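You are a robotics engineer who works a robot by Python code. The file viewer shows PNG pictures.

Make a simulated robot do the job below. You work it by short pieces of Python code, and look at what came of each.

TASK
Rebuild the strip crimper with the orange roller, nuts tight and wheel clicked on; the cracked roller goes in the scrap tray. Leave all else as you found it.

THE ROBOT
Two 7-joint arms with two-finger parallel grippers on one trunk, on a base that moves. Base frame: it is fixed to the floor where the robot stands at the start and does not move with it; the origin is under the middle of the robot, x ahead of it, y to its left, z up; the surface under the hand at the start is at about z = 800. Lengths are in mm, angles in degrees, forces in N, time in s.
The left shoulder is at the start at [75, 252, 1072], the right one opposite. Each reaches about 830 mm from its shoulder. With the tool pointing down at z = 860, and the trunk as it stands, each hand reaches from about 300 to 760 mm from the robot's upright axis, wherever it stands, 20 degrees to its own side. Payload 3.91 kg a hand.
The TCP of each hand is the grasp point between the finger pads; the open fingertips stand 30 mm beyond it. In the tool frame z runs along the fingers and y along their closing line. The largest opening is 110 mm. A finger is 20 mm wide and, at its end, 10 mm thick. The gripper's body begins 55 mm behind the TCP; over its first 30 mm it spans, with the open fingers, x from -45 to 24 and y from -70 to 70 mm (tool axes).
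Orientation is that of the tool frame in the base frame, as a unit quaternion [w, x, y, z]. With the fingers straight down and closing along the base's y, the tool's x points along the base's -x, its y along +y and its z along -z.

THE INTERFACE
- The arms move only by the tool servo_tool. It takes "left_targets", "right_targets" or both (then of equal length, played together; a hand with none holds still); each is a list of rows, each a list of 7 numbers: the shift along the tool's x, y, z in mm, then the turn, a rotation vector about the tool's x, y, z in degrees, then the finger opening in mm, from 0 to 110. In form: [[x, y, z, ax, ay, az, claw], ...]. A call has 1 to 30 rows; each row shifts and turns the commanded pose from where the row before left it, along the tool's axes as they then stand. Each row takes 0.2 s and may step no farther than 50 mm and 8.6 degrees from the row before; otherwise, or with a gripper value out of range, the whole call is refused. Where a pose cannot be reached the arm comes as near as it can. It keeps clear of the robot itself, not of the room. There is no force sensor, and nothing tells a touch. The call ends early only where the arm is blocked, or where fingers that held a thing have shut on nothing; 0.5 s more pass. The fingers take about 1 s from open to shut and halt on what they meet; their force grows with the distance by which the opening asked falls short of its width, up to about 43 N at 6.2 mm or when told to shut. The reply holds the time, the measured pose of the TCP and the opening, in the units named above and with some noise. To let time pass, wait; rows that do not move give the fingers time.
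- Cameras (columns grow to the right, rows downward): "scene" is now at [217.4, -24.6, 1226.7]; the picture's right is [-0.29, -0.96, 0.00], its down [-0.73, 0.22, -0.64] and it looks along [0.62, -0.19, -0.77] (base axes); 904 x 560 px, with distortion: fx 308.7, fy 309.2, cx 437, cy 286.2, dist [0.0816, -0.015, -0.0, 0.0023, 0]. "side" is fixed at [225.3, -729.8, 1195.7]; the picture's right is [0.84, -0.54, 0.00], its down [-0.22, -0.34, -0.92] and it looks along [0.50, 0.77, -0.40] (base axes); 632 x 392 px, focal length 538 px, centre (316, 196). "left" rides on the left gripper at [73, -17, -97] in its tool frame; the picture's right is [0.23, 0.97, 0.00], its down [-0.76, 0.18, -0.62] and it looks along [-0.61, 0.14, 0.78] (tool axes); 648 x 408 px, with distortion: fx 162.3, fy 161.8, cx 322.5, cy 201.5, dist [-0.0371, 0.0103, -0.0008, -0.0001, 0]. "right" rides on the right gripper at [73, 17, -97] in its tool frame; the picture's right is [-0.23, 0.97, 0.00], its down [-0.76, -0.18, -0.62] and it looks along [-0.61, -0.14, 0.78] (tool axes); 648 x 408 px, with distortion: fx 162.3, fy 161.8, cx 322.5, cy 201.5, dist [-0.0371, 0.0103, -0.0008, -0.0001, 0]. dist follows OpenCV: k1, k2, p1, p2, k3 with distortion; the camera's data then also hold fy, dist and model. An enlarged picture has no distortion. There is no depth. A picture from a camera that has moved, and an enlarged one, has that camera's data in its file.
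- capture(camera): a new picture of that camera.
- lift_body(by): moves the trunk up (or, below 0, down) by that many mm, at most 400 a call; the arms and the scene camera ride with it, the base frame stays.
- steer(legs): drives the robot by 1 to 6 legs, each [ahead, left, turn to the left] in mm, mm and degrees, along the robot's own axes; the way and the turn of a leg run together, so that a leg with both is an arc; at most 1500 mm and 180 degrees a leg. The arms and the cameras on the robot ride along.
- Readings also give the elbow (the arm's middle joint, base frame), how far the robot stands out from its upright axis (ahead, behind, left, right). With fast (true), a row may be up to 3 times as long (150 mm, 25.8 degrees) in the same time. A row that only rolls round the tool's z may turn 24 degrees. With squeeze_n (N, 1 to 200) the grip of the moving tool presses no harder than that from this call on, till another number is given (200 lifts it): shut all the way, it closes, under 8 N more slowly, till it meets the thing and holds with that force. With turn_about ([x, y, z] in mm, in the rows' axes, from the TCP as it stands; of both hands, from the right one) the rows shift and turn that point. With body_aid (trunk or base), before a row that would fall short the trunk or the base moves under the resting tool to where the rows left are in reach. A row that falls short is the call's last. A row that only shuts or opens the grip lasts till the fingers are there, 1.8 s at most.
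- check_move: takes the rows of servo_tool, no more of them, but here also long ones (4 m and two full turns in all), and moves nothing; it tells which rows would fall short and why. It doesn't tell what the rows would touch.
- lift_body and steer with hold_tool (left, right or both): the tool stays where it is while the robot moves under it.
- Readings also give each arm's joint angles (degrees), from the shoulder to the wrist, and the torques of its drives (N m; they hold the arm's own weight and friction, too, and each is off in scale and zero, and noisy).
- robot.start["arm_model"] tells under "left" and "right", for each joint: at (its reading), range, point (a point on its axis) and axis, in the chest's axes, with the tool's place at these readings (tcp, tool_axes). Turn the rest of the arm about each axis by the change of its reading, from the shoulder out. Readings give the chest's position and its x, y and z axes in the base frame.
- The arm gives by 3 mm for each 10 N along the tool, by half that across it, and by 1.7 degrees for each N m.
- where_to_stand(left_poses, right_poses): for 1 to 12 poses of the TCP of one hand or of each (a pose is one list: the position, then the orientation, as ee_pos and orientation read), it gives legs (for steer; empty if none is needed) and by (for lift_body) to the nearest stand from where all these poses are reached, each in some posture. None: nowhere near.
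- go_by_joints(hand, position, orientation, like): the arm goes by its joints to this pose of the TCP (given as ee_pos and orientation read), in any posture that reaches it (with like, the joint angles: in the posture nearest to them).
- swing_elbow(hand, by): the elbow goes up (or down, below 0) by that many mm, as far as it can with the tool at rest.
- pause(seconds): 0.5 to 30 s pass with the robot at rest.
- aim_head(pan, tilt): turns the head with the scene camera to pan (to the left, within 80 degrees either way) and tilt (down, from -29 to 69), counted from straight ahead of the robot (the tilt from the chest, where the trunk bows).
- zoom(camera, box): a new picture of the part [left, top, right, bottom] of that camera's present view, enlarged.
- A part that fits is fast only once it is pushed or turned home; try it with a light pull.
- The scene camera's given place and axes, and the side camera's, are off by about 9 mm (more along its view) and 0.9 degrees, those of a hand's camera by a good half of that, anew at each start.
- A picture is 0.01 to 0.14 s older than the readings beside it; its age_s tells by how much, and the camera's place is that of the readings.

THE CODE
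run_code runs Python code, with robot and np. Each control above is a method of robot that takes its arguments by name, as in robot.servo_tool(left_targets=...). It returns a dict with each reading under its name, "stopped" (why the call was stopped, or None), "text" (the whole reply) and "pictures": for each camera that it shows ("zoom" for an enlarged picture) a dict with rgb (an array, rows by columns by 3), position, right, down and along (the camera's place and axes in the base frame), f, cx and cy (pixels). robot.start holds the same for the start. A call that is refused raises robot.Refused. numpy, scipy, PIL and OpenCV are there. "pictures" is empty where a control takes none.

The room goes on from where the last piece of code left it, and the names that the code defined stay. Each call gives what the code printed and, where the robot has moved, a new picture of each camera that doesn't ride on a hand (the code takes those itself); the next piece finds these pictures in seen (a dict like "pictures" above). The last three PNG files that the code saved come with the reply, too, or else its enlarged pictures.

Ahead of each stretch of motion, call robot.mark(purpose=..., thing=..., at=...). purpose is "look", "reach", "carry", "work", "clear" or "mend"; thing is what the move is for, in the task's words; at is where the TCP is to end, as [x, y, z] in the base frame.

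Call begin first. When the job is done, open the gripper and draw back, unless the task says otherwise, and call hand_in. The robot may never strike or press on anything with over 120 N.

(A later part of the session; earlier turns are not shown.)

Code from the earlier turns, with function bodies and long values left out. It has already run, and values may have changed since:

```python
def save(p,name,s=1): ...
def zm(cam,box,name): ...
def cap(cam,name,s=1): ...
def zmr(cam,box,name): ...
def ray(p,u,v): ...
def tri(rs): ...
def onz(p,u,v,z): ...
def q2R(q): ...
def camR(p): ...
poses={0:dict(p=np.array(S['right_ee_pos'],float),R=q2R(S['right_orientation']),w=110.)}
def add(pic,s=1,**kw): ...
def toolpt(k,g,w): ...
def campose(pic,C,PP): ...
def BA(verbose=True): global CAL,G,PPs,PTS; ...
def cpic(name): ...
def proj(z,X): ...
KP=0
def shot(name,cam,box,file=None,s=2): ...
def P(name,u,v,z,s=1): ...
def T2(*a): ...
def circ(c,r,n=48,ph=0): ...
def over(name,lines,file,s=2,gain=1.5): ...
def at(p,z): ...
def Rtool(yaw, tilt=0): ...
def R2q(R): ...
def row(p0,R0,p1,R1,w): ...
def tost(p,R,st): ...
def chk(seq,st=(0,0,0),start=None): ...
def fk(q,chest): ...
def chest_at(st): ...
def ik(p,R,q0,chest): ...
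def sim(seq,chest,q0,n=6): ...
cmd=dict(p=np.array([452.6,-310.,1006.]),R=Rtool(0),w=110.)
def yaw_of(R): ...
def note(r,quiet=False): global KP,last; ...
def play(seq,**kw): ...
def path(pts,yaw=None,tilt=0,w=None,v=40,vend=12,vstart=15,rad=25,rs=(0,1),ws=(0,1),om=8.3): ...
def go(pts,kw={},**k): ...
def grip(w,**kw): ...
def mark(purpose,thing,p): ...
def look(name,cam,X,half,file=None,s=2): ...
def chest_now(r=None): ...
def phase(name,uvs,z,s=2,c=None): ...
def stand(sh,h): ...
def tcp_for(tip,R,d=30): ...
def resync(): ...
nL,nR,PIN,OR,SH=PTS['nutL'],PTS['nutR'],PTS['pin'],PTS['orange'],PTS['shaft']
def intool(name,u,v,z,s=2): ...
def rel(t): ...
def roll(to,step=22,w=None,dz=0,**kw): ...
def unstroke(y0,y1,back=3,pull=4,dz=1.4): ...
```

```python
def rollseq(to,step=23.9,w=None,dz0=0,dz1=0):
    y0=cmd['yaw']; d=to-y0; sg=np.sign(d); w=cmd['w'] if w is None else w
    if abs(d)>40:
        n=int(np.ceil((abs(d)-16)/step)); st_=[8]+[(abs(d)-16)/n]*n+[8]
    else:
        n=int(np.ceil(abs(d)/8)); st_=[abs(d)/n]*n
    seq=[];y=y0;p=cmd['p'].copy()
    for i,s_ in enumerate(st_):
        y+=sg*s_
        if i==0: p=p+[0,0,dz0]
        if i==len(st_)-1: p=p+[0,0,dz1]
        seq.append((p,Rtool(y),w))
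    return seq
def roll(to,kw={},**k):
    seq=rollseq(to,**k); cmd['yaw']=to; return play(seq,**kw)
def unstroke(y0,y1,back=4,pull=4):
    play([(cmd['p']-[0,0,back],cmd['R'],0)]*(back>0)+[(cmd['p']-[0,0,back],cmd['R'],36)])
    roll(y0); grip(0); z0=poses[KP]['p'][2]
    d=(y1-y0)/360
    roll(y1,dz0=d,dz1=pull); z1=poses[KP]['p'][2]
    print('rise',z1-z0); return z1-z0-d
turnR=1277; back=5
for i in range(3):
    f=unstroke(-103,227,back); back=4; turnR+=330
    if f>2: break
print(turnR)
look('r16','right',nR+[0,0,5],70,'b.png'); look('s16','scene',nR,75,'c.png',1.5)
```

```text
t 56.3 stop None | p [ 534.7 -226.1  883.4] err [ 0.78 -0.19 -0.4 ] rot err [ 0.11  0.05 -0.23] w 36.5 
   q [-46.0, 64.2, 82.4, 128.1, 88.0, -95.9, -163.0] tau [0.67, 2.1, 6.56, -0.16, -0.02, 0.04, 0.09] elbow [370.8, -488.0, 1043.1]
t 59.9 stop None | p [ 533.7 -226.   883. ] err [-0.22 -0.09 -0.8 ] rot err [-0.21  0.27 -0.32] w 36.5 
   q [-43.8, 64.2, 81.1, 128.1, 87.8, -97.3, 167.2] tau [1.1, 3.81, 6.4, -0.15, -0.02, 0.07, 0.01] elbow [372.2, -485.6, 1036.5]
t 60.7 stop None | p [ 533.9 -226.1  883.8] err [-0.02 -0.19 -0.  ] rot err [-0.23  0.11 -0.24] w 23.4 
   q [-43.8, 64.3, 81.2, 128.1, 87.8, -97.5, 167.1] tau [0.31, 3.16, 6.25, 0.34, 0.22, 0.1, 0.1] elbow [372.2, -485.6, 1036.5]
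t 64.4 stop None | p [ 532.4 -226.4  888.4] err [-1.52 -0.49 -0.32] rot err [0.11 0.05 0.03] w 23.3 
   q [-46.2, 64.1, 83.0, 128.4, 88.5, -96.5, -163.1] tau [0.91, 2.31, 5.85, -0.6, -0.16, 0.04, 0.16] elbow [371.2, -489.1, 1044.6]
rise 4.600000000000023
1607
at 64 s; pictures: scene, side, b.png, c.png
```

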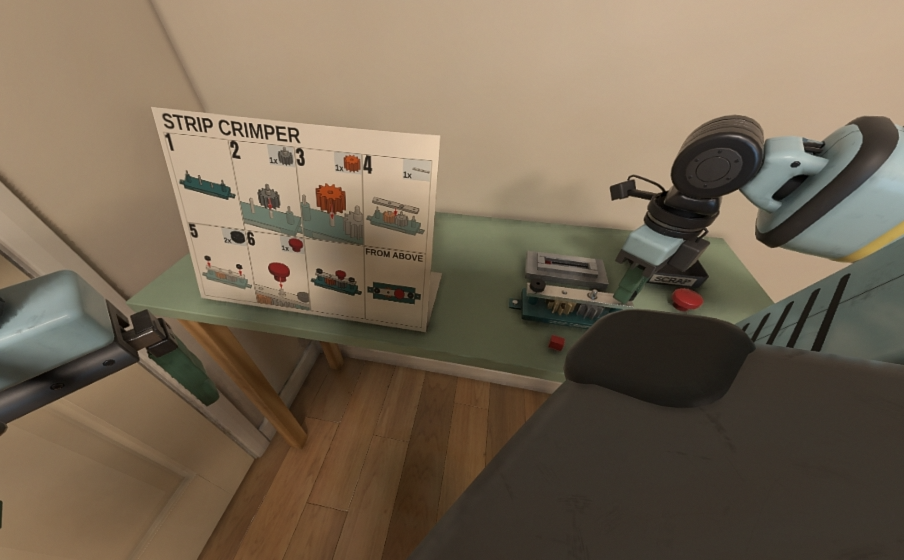

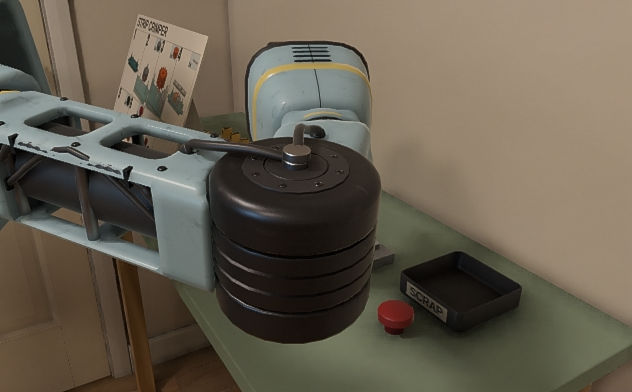

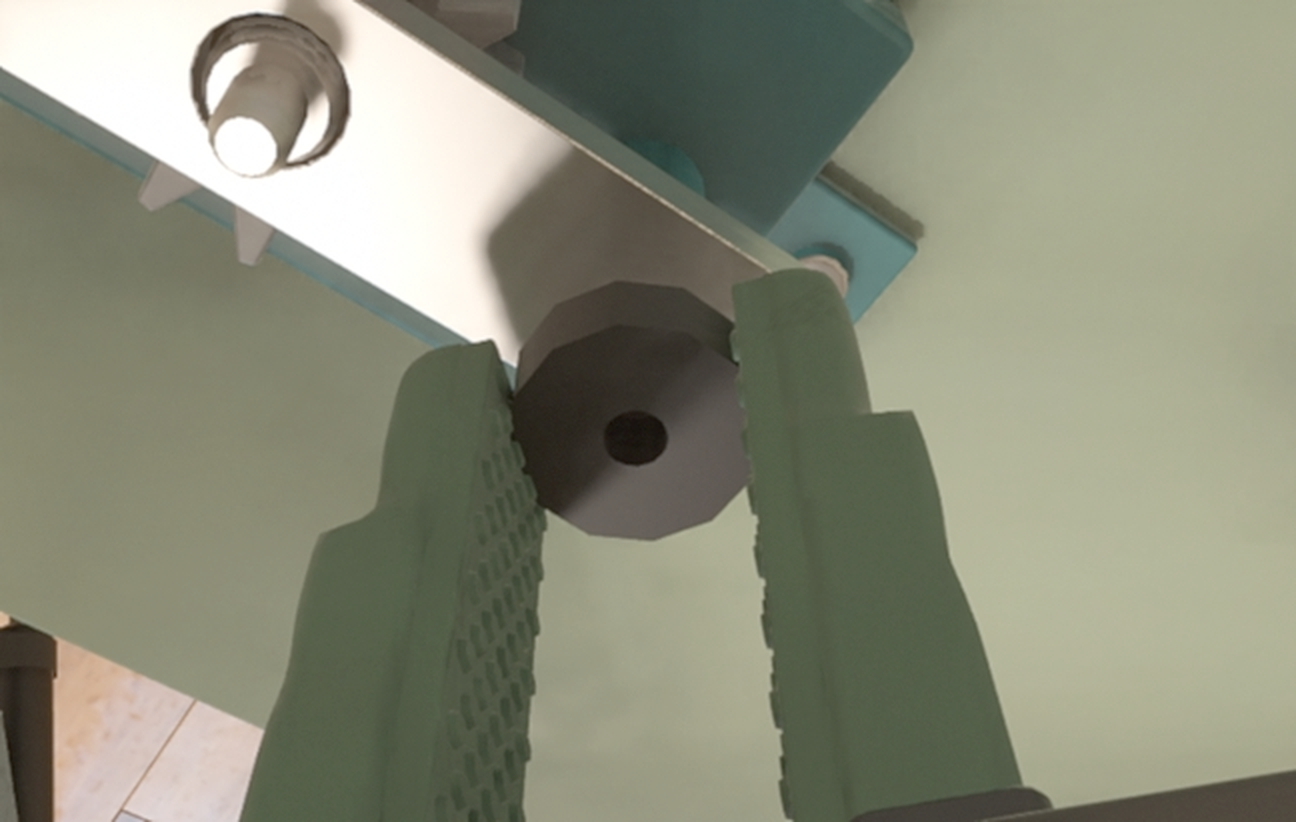

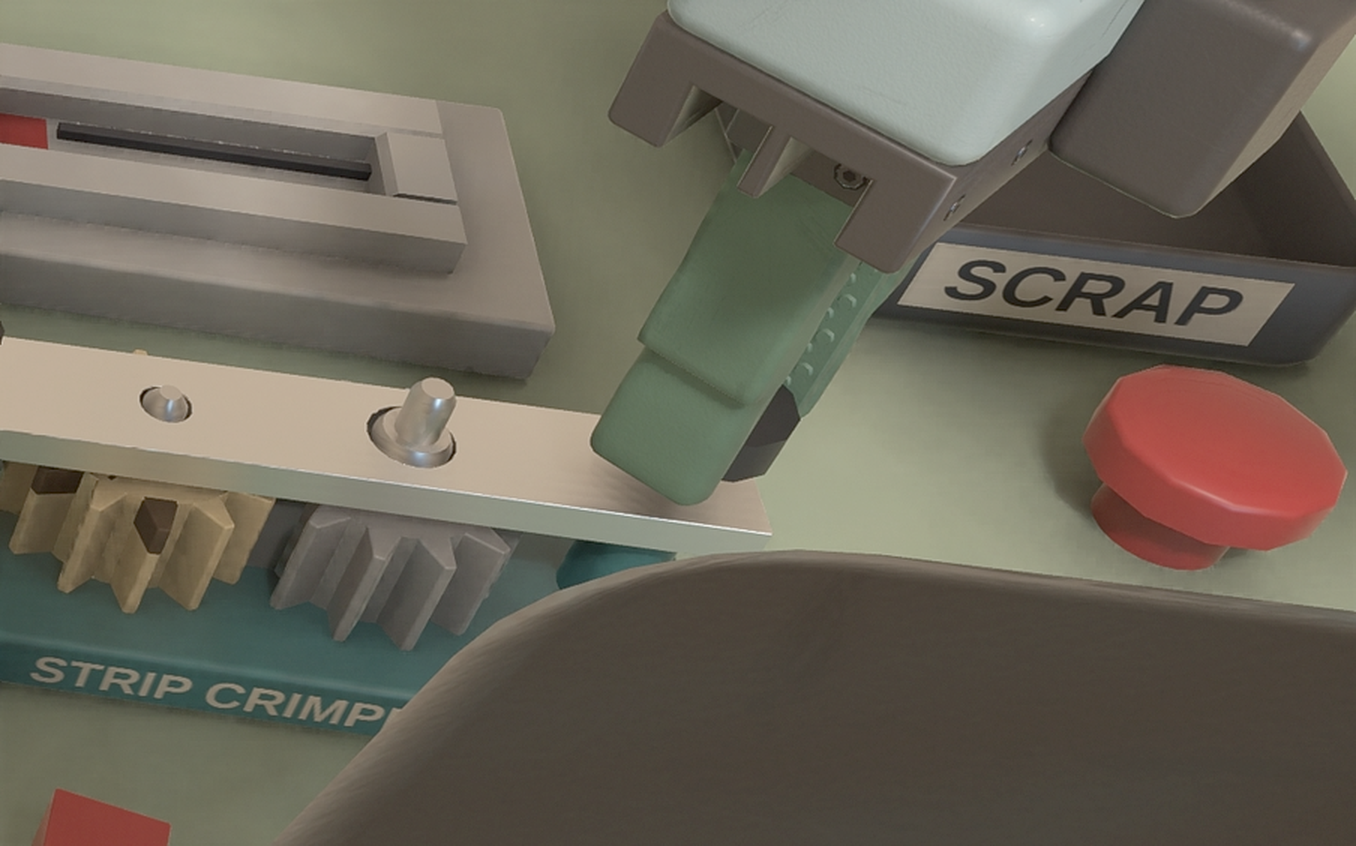

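```python
NRS=np.array([583,-286,834.3])
mark('carry','right nut',NRS)
go([at(cmd['p'],910),at(NRS,900),at(NRS,834.4)],yaw=137,rs=(.12,.85),vstart=6,vend=4,rad=14)
kNRS=KP
look('r17','right',at(NRS,813.5),70); 
mark('clear','right nut',at(NRS,870))
grip(38)
look('r18','right',at(NRS,813.5),70,'a.png')
mark('reach','left nut',at(nL,879))
go([at(NRS,915),at(nL,915),at(nL,897)],yaw=-75,rs=(.12,.97),om=23,vend=7,kw=dict(fast=True))
look('r19','right',nL,90,'b.png'); look('s19','scene',[540,-200,850],105,'c.png',1.5)
```

```text
t 67.6 stop None | p [ 580.6 -286.5  834. ] err [-2.4 -0.5 -0.4] rot err [-0.04 -0.11 -0.18] w 23.3 
   q [-46.2, 60.9, 74.9, 115.5, 82.8, -88.4, -88.4] tau [-1.02, 2.17, 6.89, 0.69, 0.0, -0.02, 0.12] elbow [354.7, -496.4, 1035.0]
t 68.1 stop None | p [ 580.6 -286.5  834. ] err [-2.4 -0.5 -0.4] rot err [-0.04 -0.11 -0.18] w 38.3 
   q [-46.2, 60.9, 74.9, 115.5, 82.8, -88.4, -88.4] tau [-0.07, 2.71, 6.96, -0.14, -0.03, 0.0, 0.06] elbow [354.7, -496.4, 1035.0]
t 71.1 stop None | p [537.5 -92.4 896.8] err [ 0.28 -1.48 -0.2 ] rot err [-0.02  0.16 -0.05] w 38.3 
   q [-44.6, 88.8, 79.3, 123.6, 91.6, -92.6, 158.7] tau [6.51, 2.61, 6.71, -0.14, -0.16, 0.15, 0.07] elbow [471.6, -392.4, 1074.8]
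at 71 s; pictures: scene, side, a.png, b.png, c.png
```

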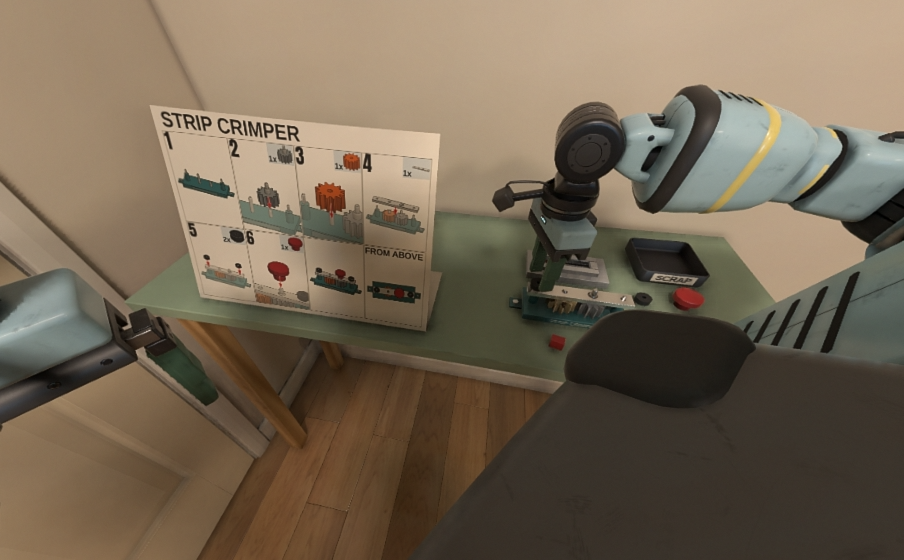

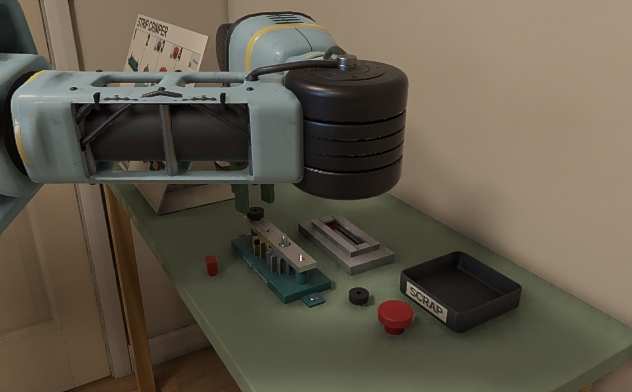

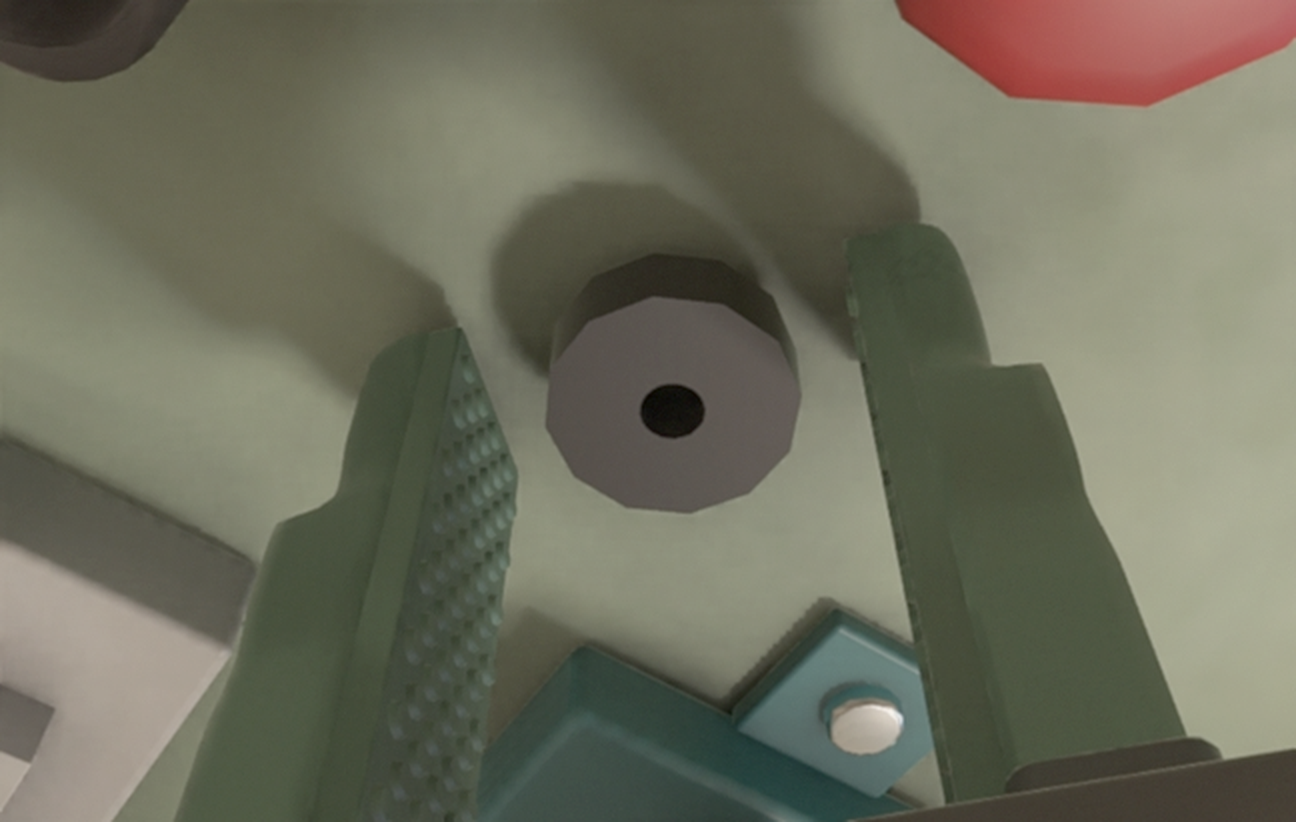

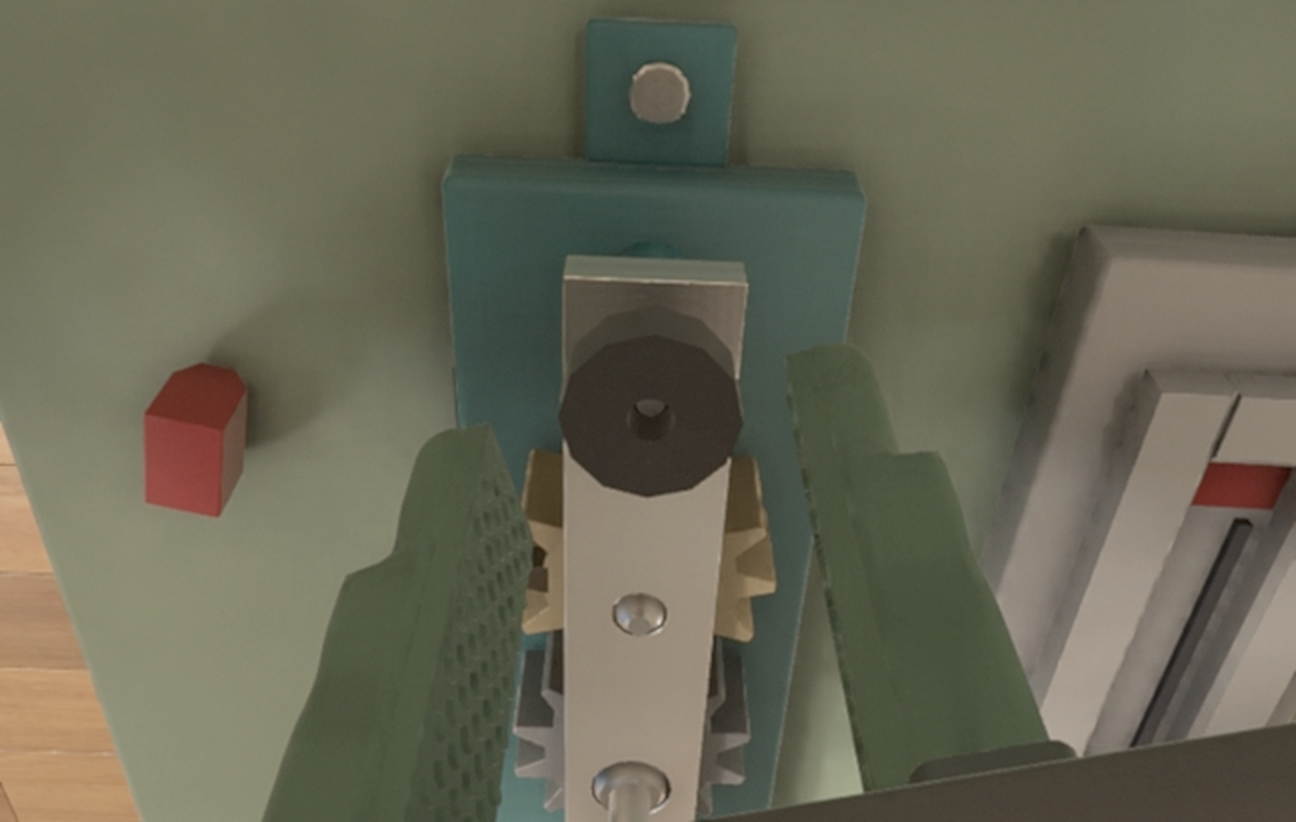

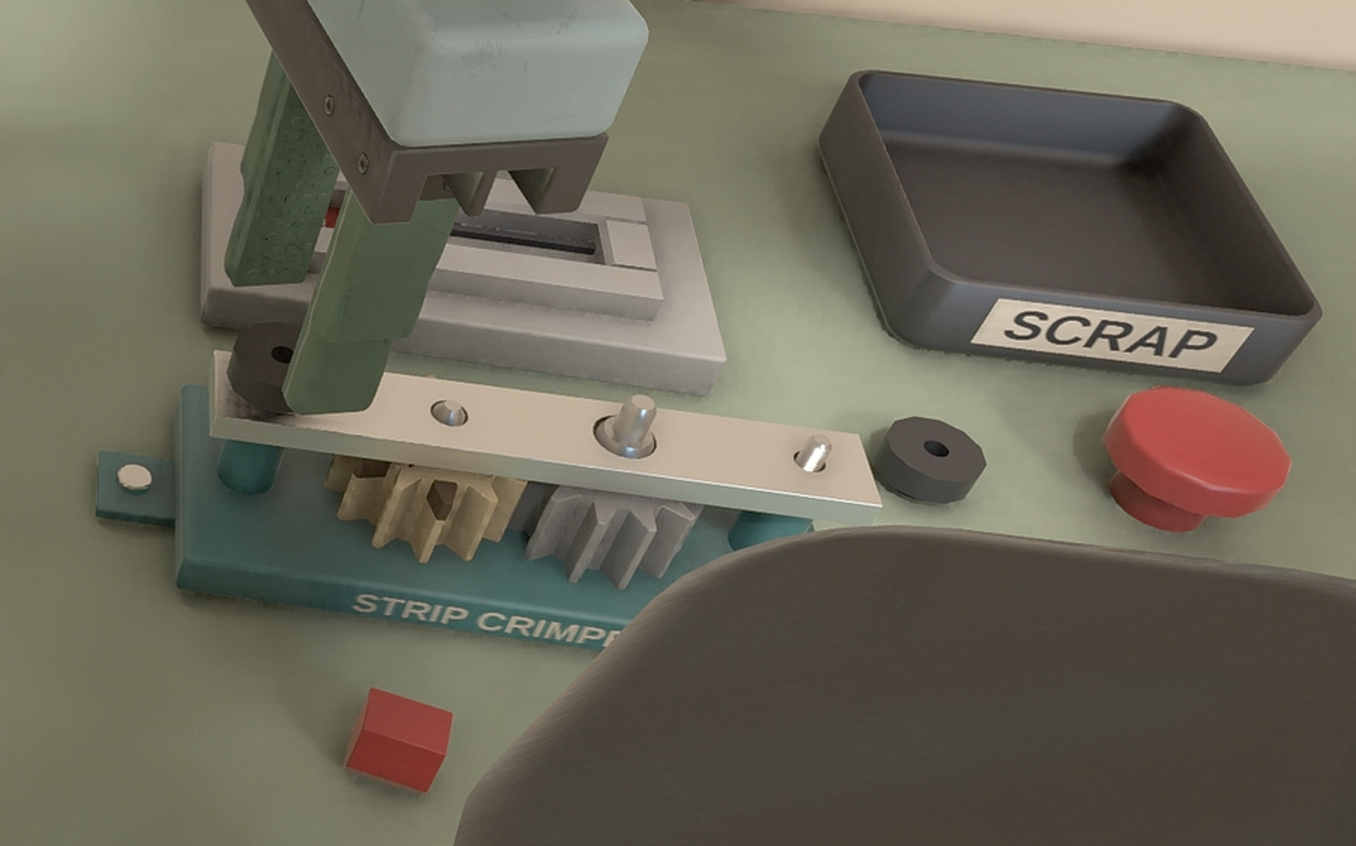

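```python
add('r19',2,nutL=(651,420),boltL=(660,93),pin=(639,623),barFL=(563,278),baseFL=(444,183),T_mf=(488,422),T_mb=(535,538),T_pf=(785,357))
add('s19',1.5,shaft=(642,402),pin=(451,405),studR=(821,440),boltL=(134,477),barFL=(213,417),barFR=(883,506),T_pf=(238,285),T_pb=(305,281),T_m1=(329,104),T_m2=(363,163),nutRs=(937,449))
add('r18',2,nutRs=(672,411),boltR=(866,727),T_mf=(461,326),T_mb=(518,473),T_pf=(845,239))
add('r11',2,shaft=(184,298),T_mf=(497,315),T_pf=(749,256))
look('d19','side',[550,-220,830],95,'a.png')
BA()
nL,nR,PIN,OR,SH=PTS['nutL'],PTS['nutR'],PTS['pin'],PTS['orange'],PTS['shaft']
print(intool('r19',651,420,nL[2]))
go([at(nL,879.3)+[0,.7,0]],yaw=-76,vend=6)
grip(0)
look('r20','right',nL,70,'b.png')
mark('work','left nut',at(nL,888))
roll(249,dz0=.4,dz1=.5)
look('r21','right',nL,70,'c.png')
```

```text
cost 87.3833016413052
scene [-3.7   7.26  1.67  0.67  0.04 -0.42] [0.63 0.87 0.56 0.1  0.07 0.03]
side [ 4.69  1.11 -0.15 -0.16 -0.11 -0.32] [0.94 0.97 1.02 0.08 0.08 0.1 ]
left [2.2  1.83 1.73 0.06 0.44 0.1 ] [1.13 1.43 1.9  0.23 0.24 0.16]
right [ 6.22  2.13 -7.11  0.08 -0.7   0.69] [0.3  0.14 0.52 0.1  0.06 0.06]
g [  9.66  30.08  23.51  25.14  45.95 -63.99   0.84]
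pose 0 [-0.03 -0.65  0.1  -0.03 -0.09 -0.03]
pose 1 [-0.12  0.12 -0.07 -0.    0.05  0.01]
pose 5 [-0.49 -0.34 -0.1  -0.01  0.02 -0.05]
pose 6 [-0.41 -0.32 -0.19 -0.01  0.02  0.01]
pose 8 [ 0.19  0.44  0.16 -0.    0.03  0.02]
pose 12 [-0.26  0.28  0.56  0.01  0.03  0.04]
pose 15 [ 0.3  -0.41 -0.25 -0.02 -0.01 -0.01]
pose 37 [ 0.3   0.31  0.02  0.01 -0.01 -0.03]
pose 38 [-0.01  0.45 -0.11  0.04 -0.02 -0.06]
nutL [537.06 -91.08 859.3 ] [0.25 0.21 0.56]
nutR [ 533.53 -227.03  859.24] [0.22 0.21 0.55]
pin [ 536.1  -136.75  849.02] [0.26 0.2  0.58]
boltL [537.98 -61.77 805.83] [0.29 0.23 0.59]
boltR [ 532.76 -256.12  805.84] [0.25 0.23 0.58]
barFL [524.73 -75.61 845.74] [0.26 0.21 0.56]
barFR [ 520.5  -241.57  845.84] [0.24 0.22 0.56]
barBR [ 546.28 -241.95  845.87] [0.37 0.35 0.58]
baseFL [503.39 -73.94 812.23] [0.27 0.25 0.59]
baseFR [ 499.44 -242.23  812.29] [0.24 0.25 0.58]
orange [787.8  156.88 824.18] [2.88 3.33 2.17]
shaft [ 534.35 -181.16  859.45] [0.28 0.23 0.59]
nutRs [ 580.87 -286.04  812.42] [0.35 0.32 0.65]
[('pin', 'r3', array([0.71, 0.18])), ('barFL', 's19', array([ 0.61, -0.12])), ('baseFL', 'd1', array([-0.16, -0.6 ])), ('baseFR', 'r1', array([0.45, 1.07])), ('T_pf', 's19', array([-1.08,  0.11])), ('T_pb', 'rf', array([-0.62, -1.2 ]))]
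(array([537.26, -91.06, 859.3 ]), array([ 0.88,  0.09, 37.4 ]))
t 72.0 stop None | p [538.2 -90.8 879.1] err [ 1.14 -0.42 -0.2 ] rot err [0.05 0.25 0.13] w 38.3 
   q [-45.9, 89.0, 77.1, 123.7, 89.8, -89.8, 159.8] tau [7.34, 1.89, 7.1, -0.31, -0.08, 0.1, -0.01] elbow [476.3, -393.6, 1069.3]
t 72.5 stop None | p [538.4 -90.8 879.1] err [ 1.34 -0.42 -0.2 ] rot err [0.05 0.25 0.13] w 23.7 
   q [-45.8, 89.0, 77.1, 123.7, 89.8, -89.8, 159.8] tau [6.63, 2.26, 6.99, -0.6, 0.19, -0.02, 0.1] elbow [476.3, -393.6, 1069.3]
t 75.9 stop None | p [537.6 -90.5 881. ] err [ 0.54 -0.12  0.8 ] rot err [0.09 0.06 0.06] w 23.2 
   q [-27.3, 88.7, 59.1, 123.9, 89.5, -90.4, -165.2] tau [7.26, 6.64, 7.84, -0.39, -0.22, 0.18, 0.04] elbow [475.5, -390.6, 1069.1]
at 76 s; pictures: scene, side, a.png, b.png, c.png
```

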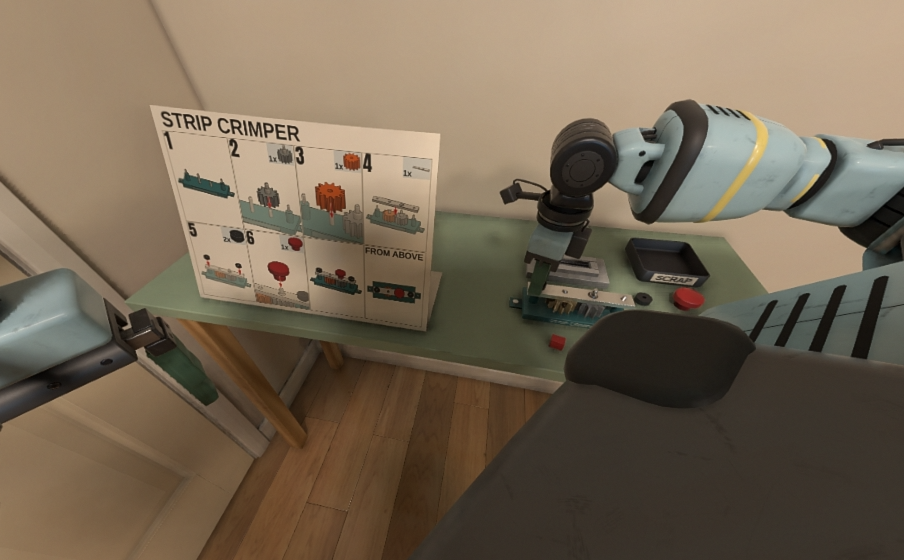

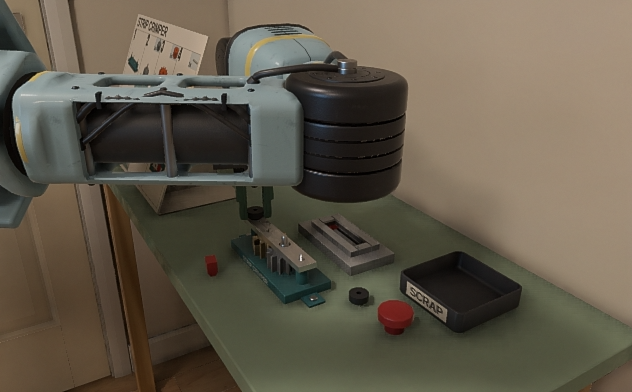

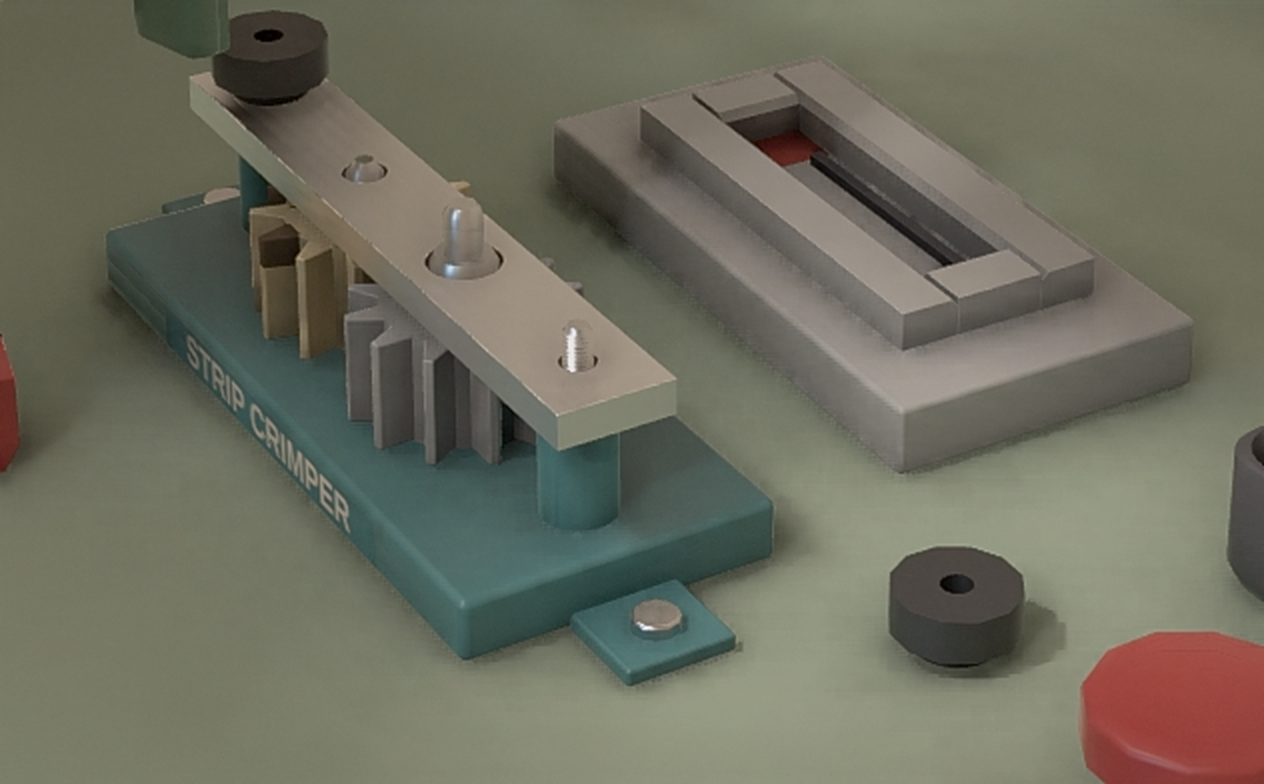

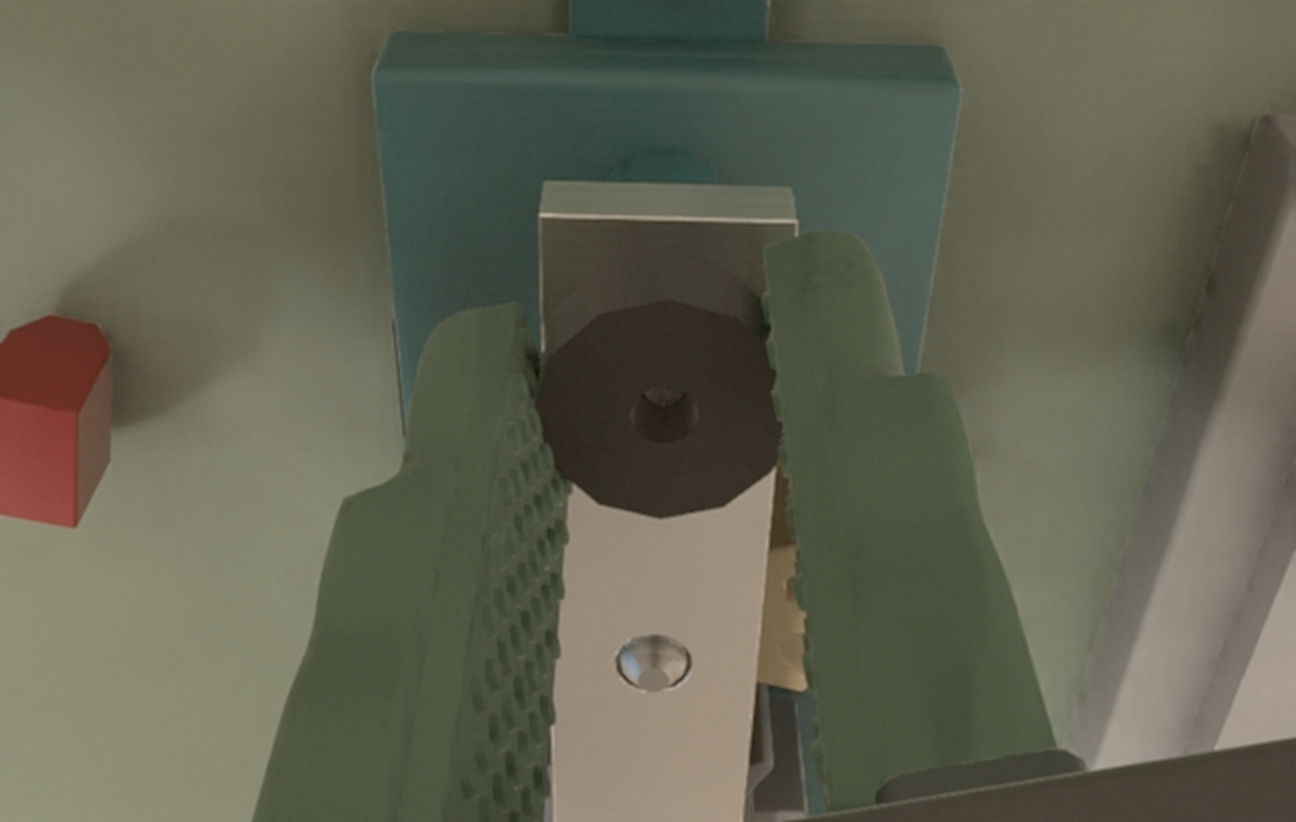

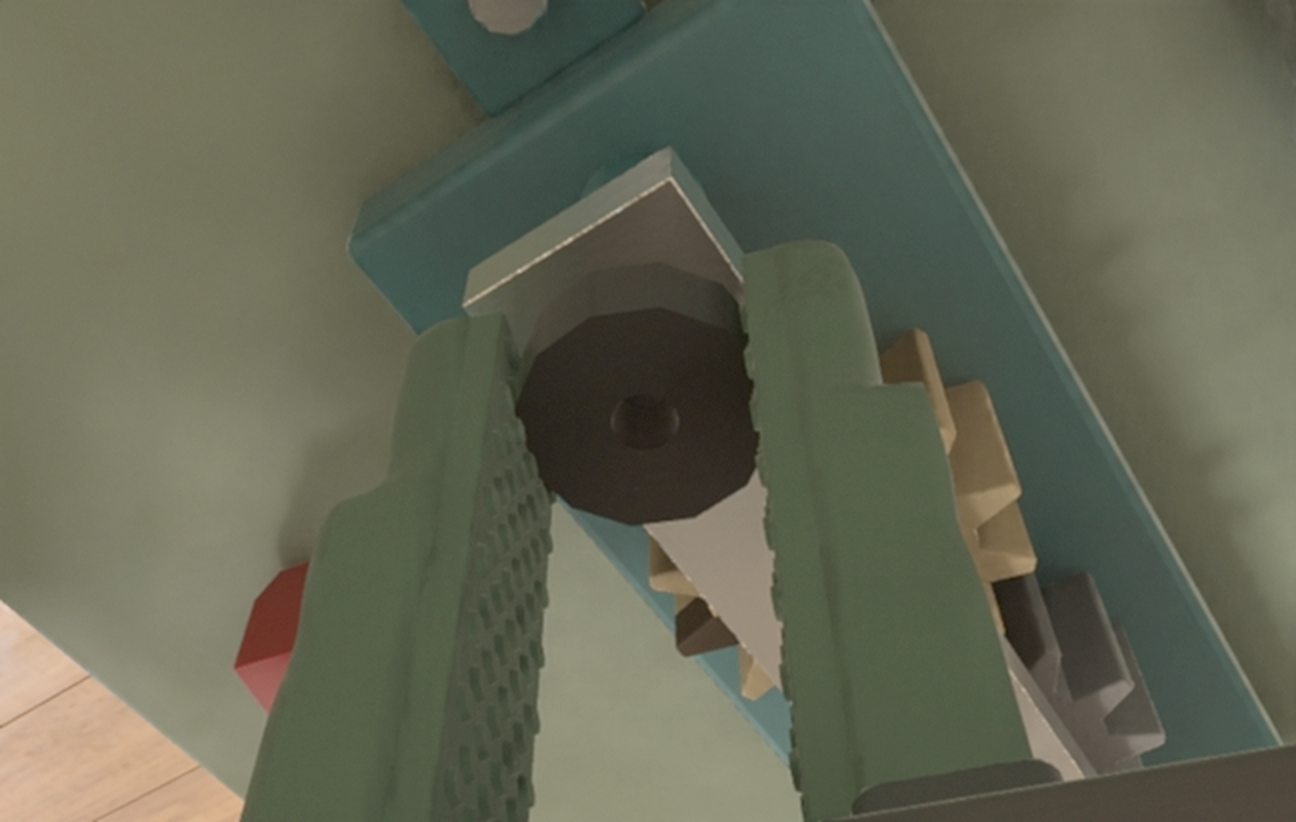

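```python
for i in range(3): unstroke(-81,249,back=0,pull=0)
f=unstroke(-81,249,back=0,pull=4); print(f)
look('r22','right',nL+[0,0,5],70,'b.png'); look('d22','side',nL,55,'c.png')
```

```text
t 76.5 stop None | p [538.3 -90.5 881.1] err [ 1.24 -0.12  0.9 ] rot err [0.   0.   0.06] w 36.2 
   q [-27.3, 88.9, 59.1, 123.8, 89.5, -90.4, -165.1] tau [6.24, 6.02, 6.57, -0.56, -0.13, 0.12, 0.1] elbow [475.0, -391.9, 1069.3]
t 80.1 stop None | p [537.1 -90.1 880.5] err [0.04 0.28 0.3 ] rot err [ 0.    0.   -0.08] w 36.2 
   q [-12.8, 88.6, 44.8, 123.8, 89.5, -90.9, 165.1] tau [6.91, 8.92, 6.95, -0.04, -0.09, 0.08, 0.11] elbow [475.4, -390.4, 1066.7]
t 80.6 stop None | p [537.5 -90.  880.5] err [0.44 0.38 0.3 ] rot err [ 0.09 -0.07 -0.08] w 24.6 
   q [-12.8, 88.6, 44.8, 123.8, 89.4, -90.9, 165.1] tau [6.4, 9.35, 6.46, 0.05, 0.1, -0.04, 0.1] elbow [475.4, -390.4, 1066.7]
t 84.2 stop None | p [538.6 -90.5 880.5] err [ 1.54 -0.12 -0.62] rot err [ 0.22 -0.12  0.13] w 24.6 
   q [-1.6, 88.2, 34.2, 123.8, 89.2, -91.5, -165.2] tau [6.72, 10.89, 6.82, -0.69, 0.07, -0.08, 0.0] elbow [474.3, -391.8, 1063.9]
rise 0.0
t 84.7 stop None | p [538.6 -90.5 880.6] err [ 1.54 -0.12 -0.52] rot err [ 0.22 -0.12  0.13] w 35.4 
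   q [-1.6, 88.2, 34.2, 123.8, 89.2, -91.5, -165.2] tau [6.47, 10.83, 6.76, -0.84, -0.12, 0.04, 0.15] elbow [475.8, -394.1, 1062.1]
t 88.3 stop None | p [537.6 -90.1 881.5] err [0.54 0.28 0.38] rot err [-0.25  0.06 -0.49] w 35.4 
   q [7.2, 88.1, 25.6, 123.8, 89.2, -92.1, 165.6] tau [6.23, 11.51, 6.89, -0.83, -0.08, 0.09, 0.11] elbow [475.9, -391.5, 1060.7]
t 88.8 stop None | p [538.1 -90.1 881.3] err [1.04 0.28 0.18] rot err [-0.24 -0.1  -0.08] w 24.2 
   q [7.2, 88.1, 25.6, 123.8, 89.1, -92.1, 165.2] tau [6.13, 11.93, 6.75, 0.11, 0.28, 0.0, 0.08] elbow [475.9, -391.5, 1060.7]
t 92.4 stop None | p [536.9 -91.1 881.7] err [-0.16 -0.72 -0.33] rot err [ 0.29 -0.22 -0.03] w 24.2 
   q [10.0, 87.3, 23.2, 123.9, 88.6, -92.6, -165.0] tau [5.82, 10.9, 6.29, 0.77, 0.28, -0.16, 0.04] elbow [474.2, -390.4, 1056.7]
rise 0.40000000000009095
t 92.9 stop None | p [537.1 -91.5 880.5] err [ 0.04 -1.12 -1.53] rot err [ 0.29 -0.22  0.06] w 36.3 
   q [10.0, 87.1, 23.1, 124.0, 88.5, -92.6, -165.0] tau [6.12, 11.46, 6.55, 0.13, -0.16, 0.03, 0.09] elbow [474.2, -392.2, 1059.9]
t 96.5 stop None | p [535.7 -91.3 882.3] err [-1.36 -0.92  0.27] rot err [-0.1   0.24 -0.49] w 36.3 
   q [11.5, 87.3, 21.7, 123.9, 89.0, -92.9, 165.6] tau [7.39, 12.63, 6.66, 0.25, -0.1, 0.01, 0.06] elbow [475.5, -392.7, 1058.5]
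t 97.0 stop None | p [537.1 -89.6 883.1] err [0.04 0.78 1.07] rot err [-0.16 -0.01 -0.08] w 22.8 
   q [11.6, 87.3, 21.7, 123.9, 88.8, -92.9, 165.1] tau [6.05, 11.35, 6.27, 0.78, 0.55, 0.03, 0.03] elbow [475.5, -392.7, 1058.5]
t 100.8 stop None | p [538.3 -92.  883.8] err [ 1.24 -1.62  0.85] rot err [-0.09 -0.06  0.06] w 23.1 
   q [13.9, 86.8, 19.7, 123.8, 88.5, -93.4, -165.1] tau [7.35, 12.35, 7.21, 0.18, -0.09, 0.27, 0.03] elbow [475.8, -394.8, 1055.5]
rise 0.6999999999999318
t 101.3 stop None | p [538.2 -90.7 883. ] err [ 1.14 -0.32  0.05] rot err [0.   0.   0.06] w 36.1 
   q [13.9, 87.2, 19.5, 123.8, 88.7, -92.9, -165.0] tau [6.4, 11.8, 6.54, -0.73, -0.13, -0.06, 0.1] elbow [480.9, -392.3, 1059.4]
t 105.0 stop None | p [537.2 -90.1 884. ] err [0.14 0.28 1.05] rot err [ 0.09 -0.07 -0.08] w 36.1 
   q [10.7, 87.0, 23.2, 124.0, 88.7, -93.3, 165.2] tau [6.45, 12.98, 6.01, -0.74, -0.03, 0.13, 0.04] elbow [475.9, -394.2, 1053.6]
t 105.5 stop None | p [537.2 -90.  883.8] err [0.14 0.38 0.85] rot err [ 0.09 -0.07 -0.24] w 24.5 
   q [10.6, 87.1, 23.1, 123.9, 88.8, -93.2, 165.2] tau [6.44, 12.67, 6.73, -0.49, 0.02, 0.07, 0.04] elbow [475.6, -392.7, 1054.8]
t 109.1 stop None | p [538.4 -91.1 889.2] err [ 1.34 -0.72  1.33] rot err [-0.25 -0.04 -0.19] w 24.5 
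   q [11.4, 87.4, 23.0, 123.9, 89.4, -93.8, -164.7] tau [7.0, 11.61, 7.11, -0.12, 0.0, -0.02, 0.03] elbow [474.9, -392.0, 1059.5]
rise 5.400000000000091
4.483333333333424
at 109 s; pictures: scene, side, b.png, c.png
```

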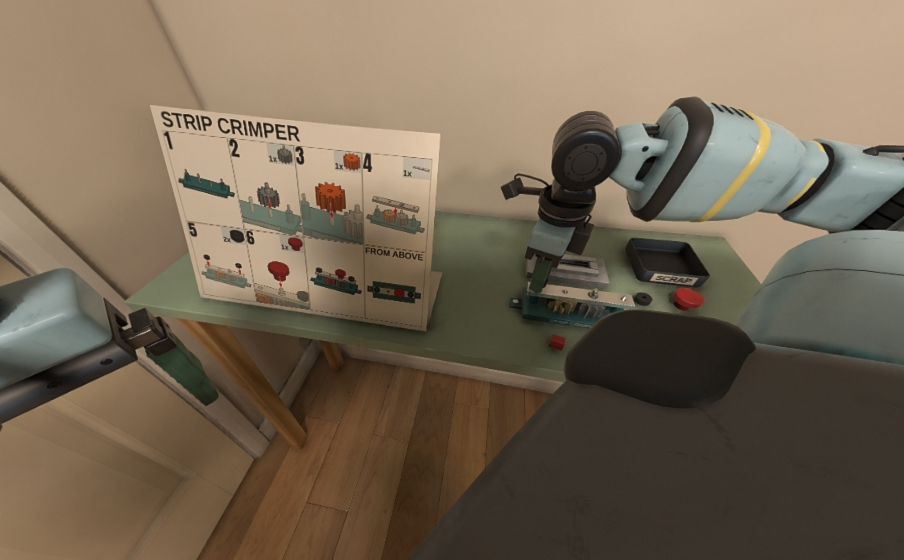

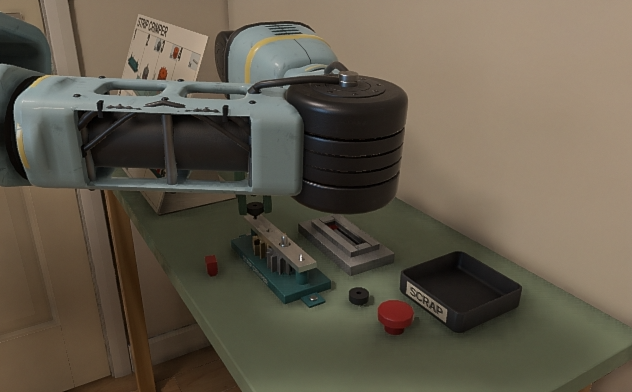

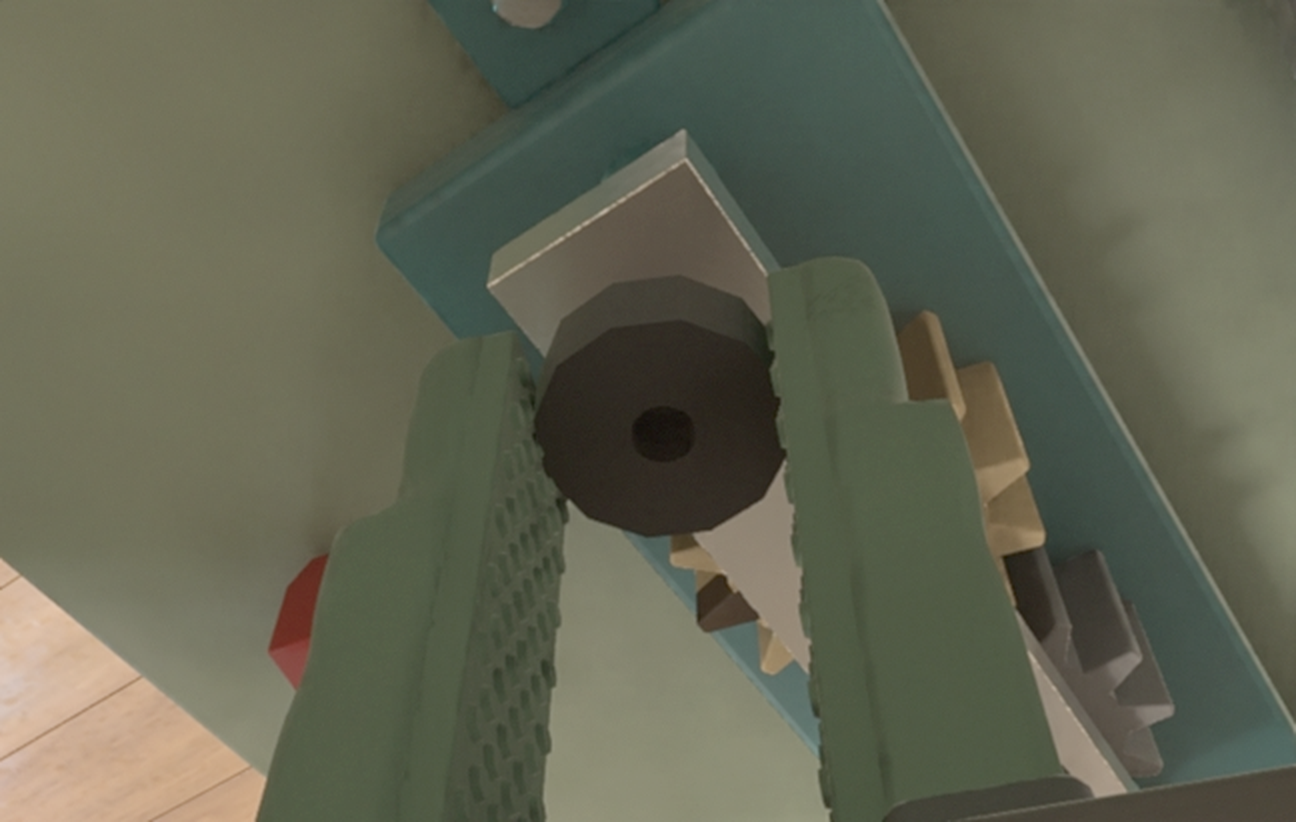

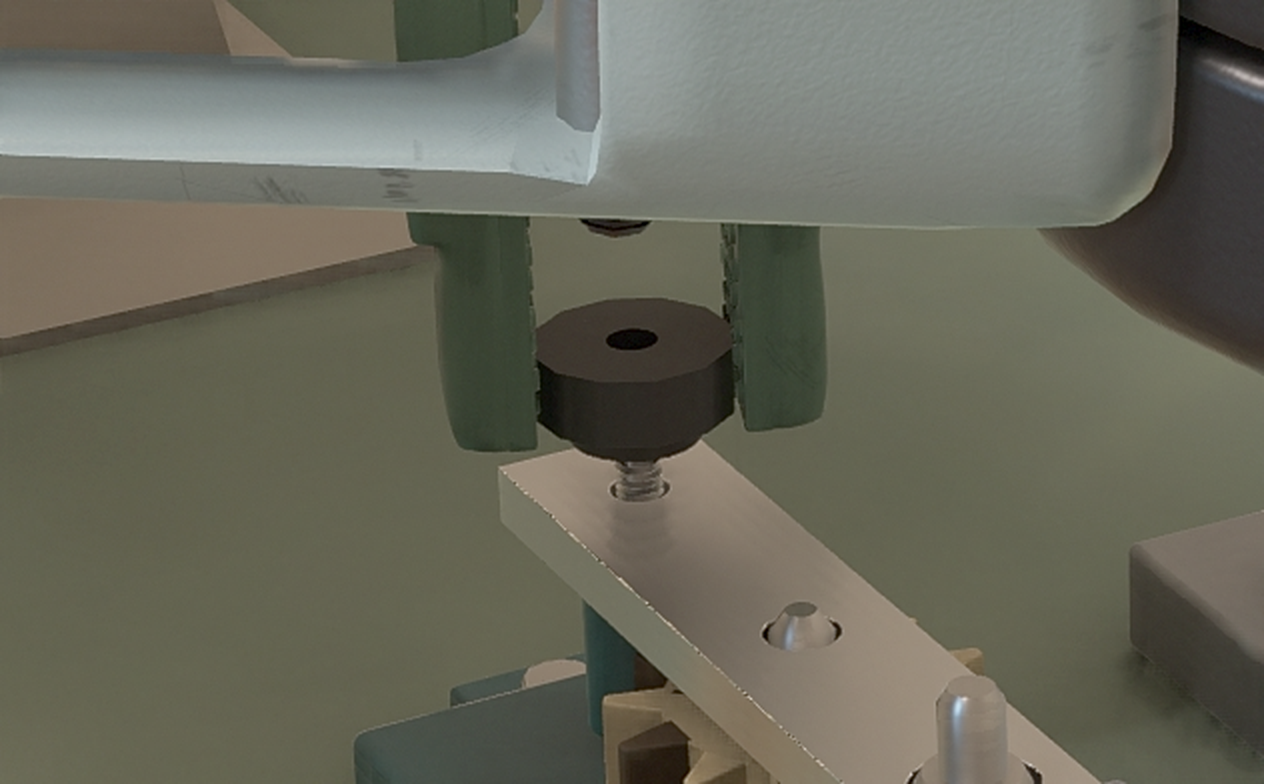

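```python
add('d19',2,studR=(577,324),shaft=(461,201),pin=(364,158),nutRs=(956,584),boltR=(657,614),barFR=(559,415),barBR=(677,379),barFL=(191,78))
NLS=np.array([585,-40,833.2])
mark('carry','left nut',NLS)
go([at(cmd['p'],908),at(NLS,900),NLS],yaw=169,rs=(.1,.85),vstart=6,vend=4,rad=14)
kNLS=KP
mark('clear','left nut',at(NLS,870))
grip(38)
look('r23','right',at(NLS,813),70,'a.png')
CY=np.degrees(np.arctan2(-(nL-nR)[0],(nL-nR)[1])); CB=(nL+nR)/2; print(CY,CB)
mark('reach','bar',at(CB,869.5))
go([at(NLS,910),at(CB,910),at(CB,888)],yaw=90+CY,w=42,rs=(.2,.9),vend=7)
look('r24','right',at(CB,846)+[0,-15,0],150,'b.png'); look('s24','scene',at(CB,845),80,'c.png',1.5)
```

```text
t 112.0 stop None | p [587.1 -39.3 833.2] err [2.1 0.7 0. ] rot err [ 0.14  0.22 -0.02] w 24.5 
   q [-11.4, 110.8, 23.5, 108.7, 98.6, -65.4, -89.4] tau [10.4, 8.53, 6.38, -1.67, -0.13, 0.09, 0.0] elbow [506.7, -309.9, 1148.9]
t 112.5 stop None | p [586.8 -39.  833. ] err [ 1.8  1.  -0.2] rot err [ 0.14  0.22 -0.02] w 37.5 
   q [-11.5, 110.9, 23.6, 108.7, 98.6, -65.3, -89.3] tau [11.07, 8.34, 6.74, -1.36, -0.18, 0.01, 0.01] elbow [506.5, -309.9, 1148.0]
-1.4883997127283184 [ 535.3  -159.05  859.27]
t 115.5 stop None | p [ 534.7 -160.3  889.1] err [-0.6  -1.25  1.1 ] rot err [ 0.16  0.16 -0.13] w 40.6 
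   q [-7.0, 70.9, 50.7, 127.4, 84.4, -106.9, -14.3] tau [4.23, 11.06, 6.02, 0.02, -0.08, 0.07, 0.05] elbow [425.5, -437.0, 991.3]
at 116 s; pictures: scene, side, a.png, b.png, c.png
```

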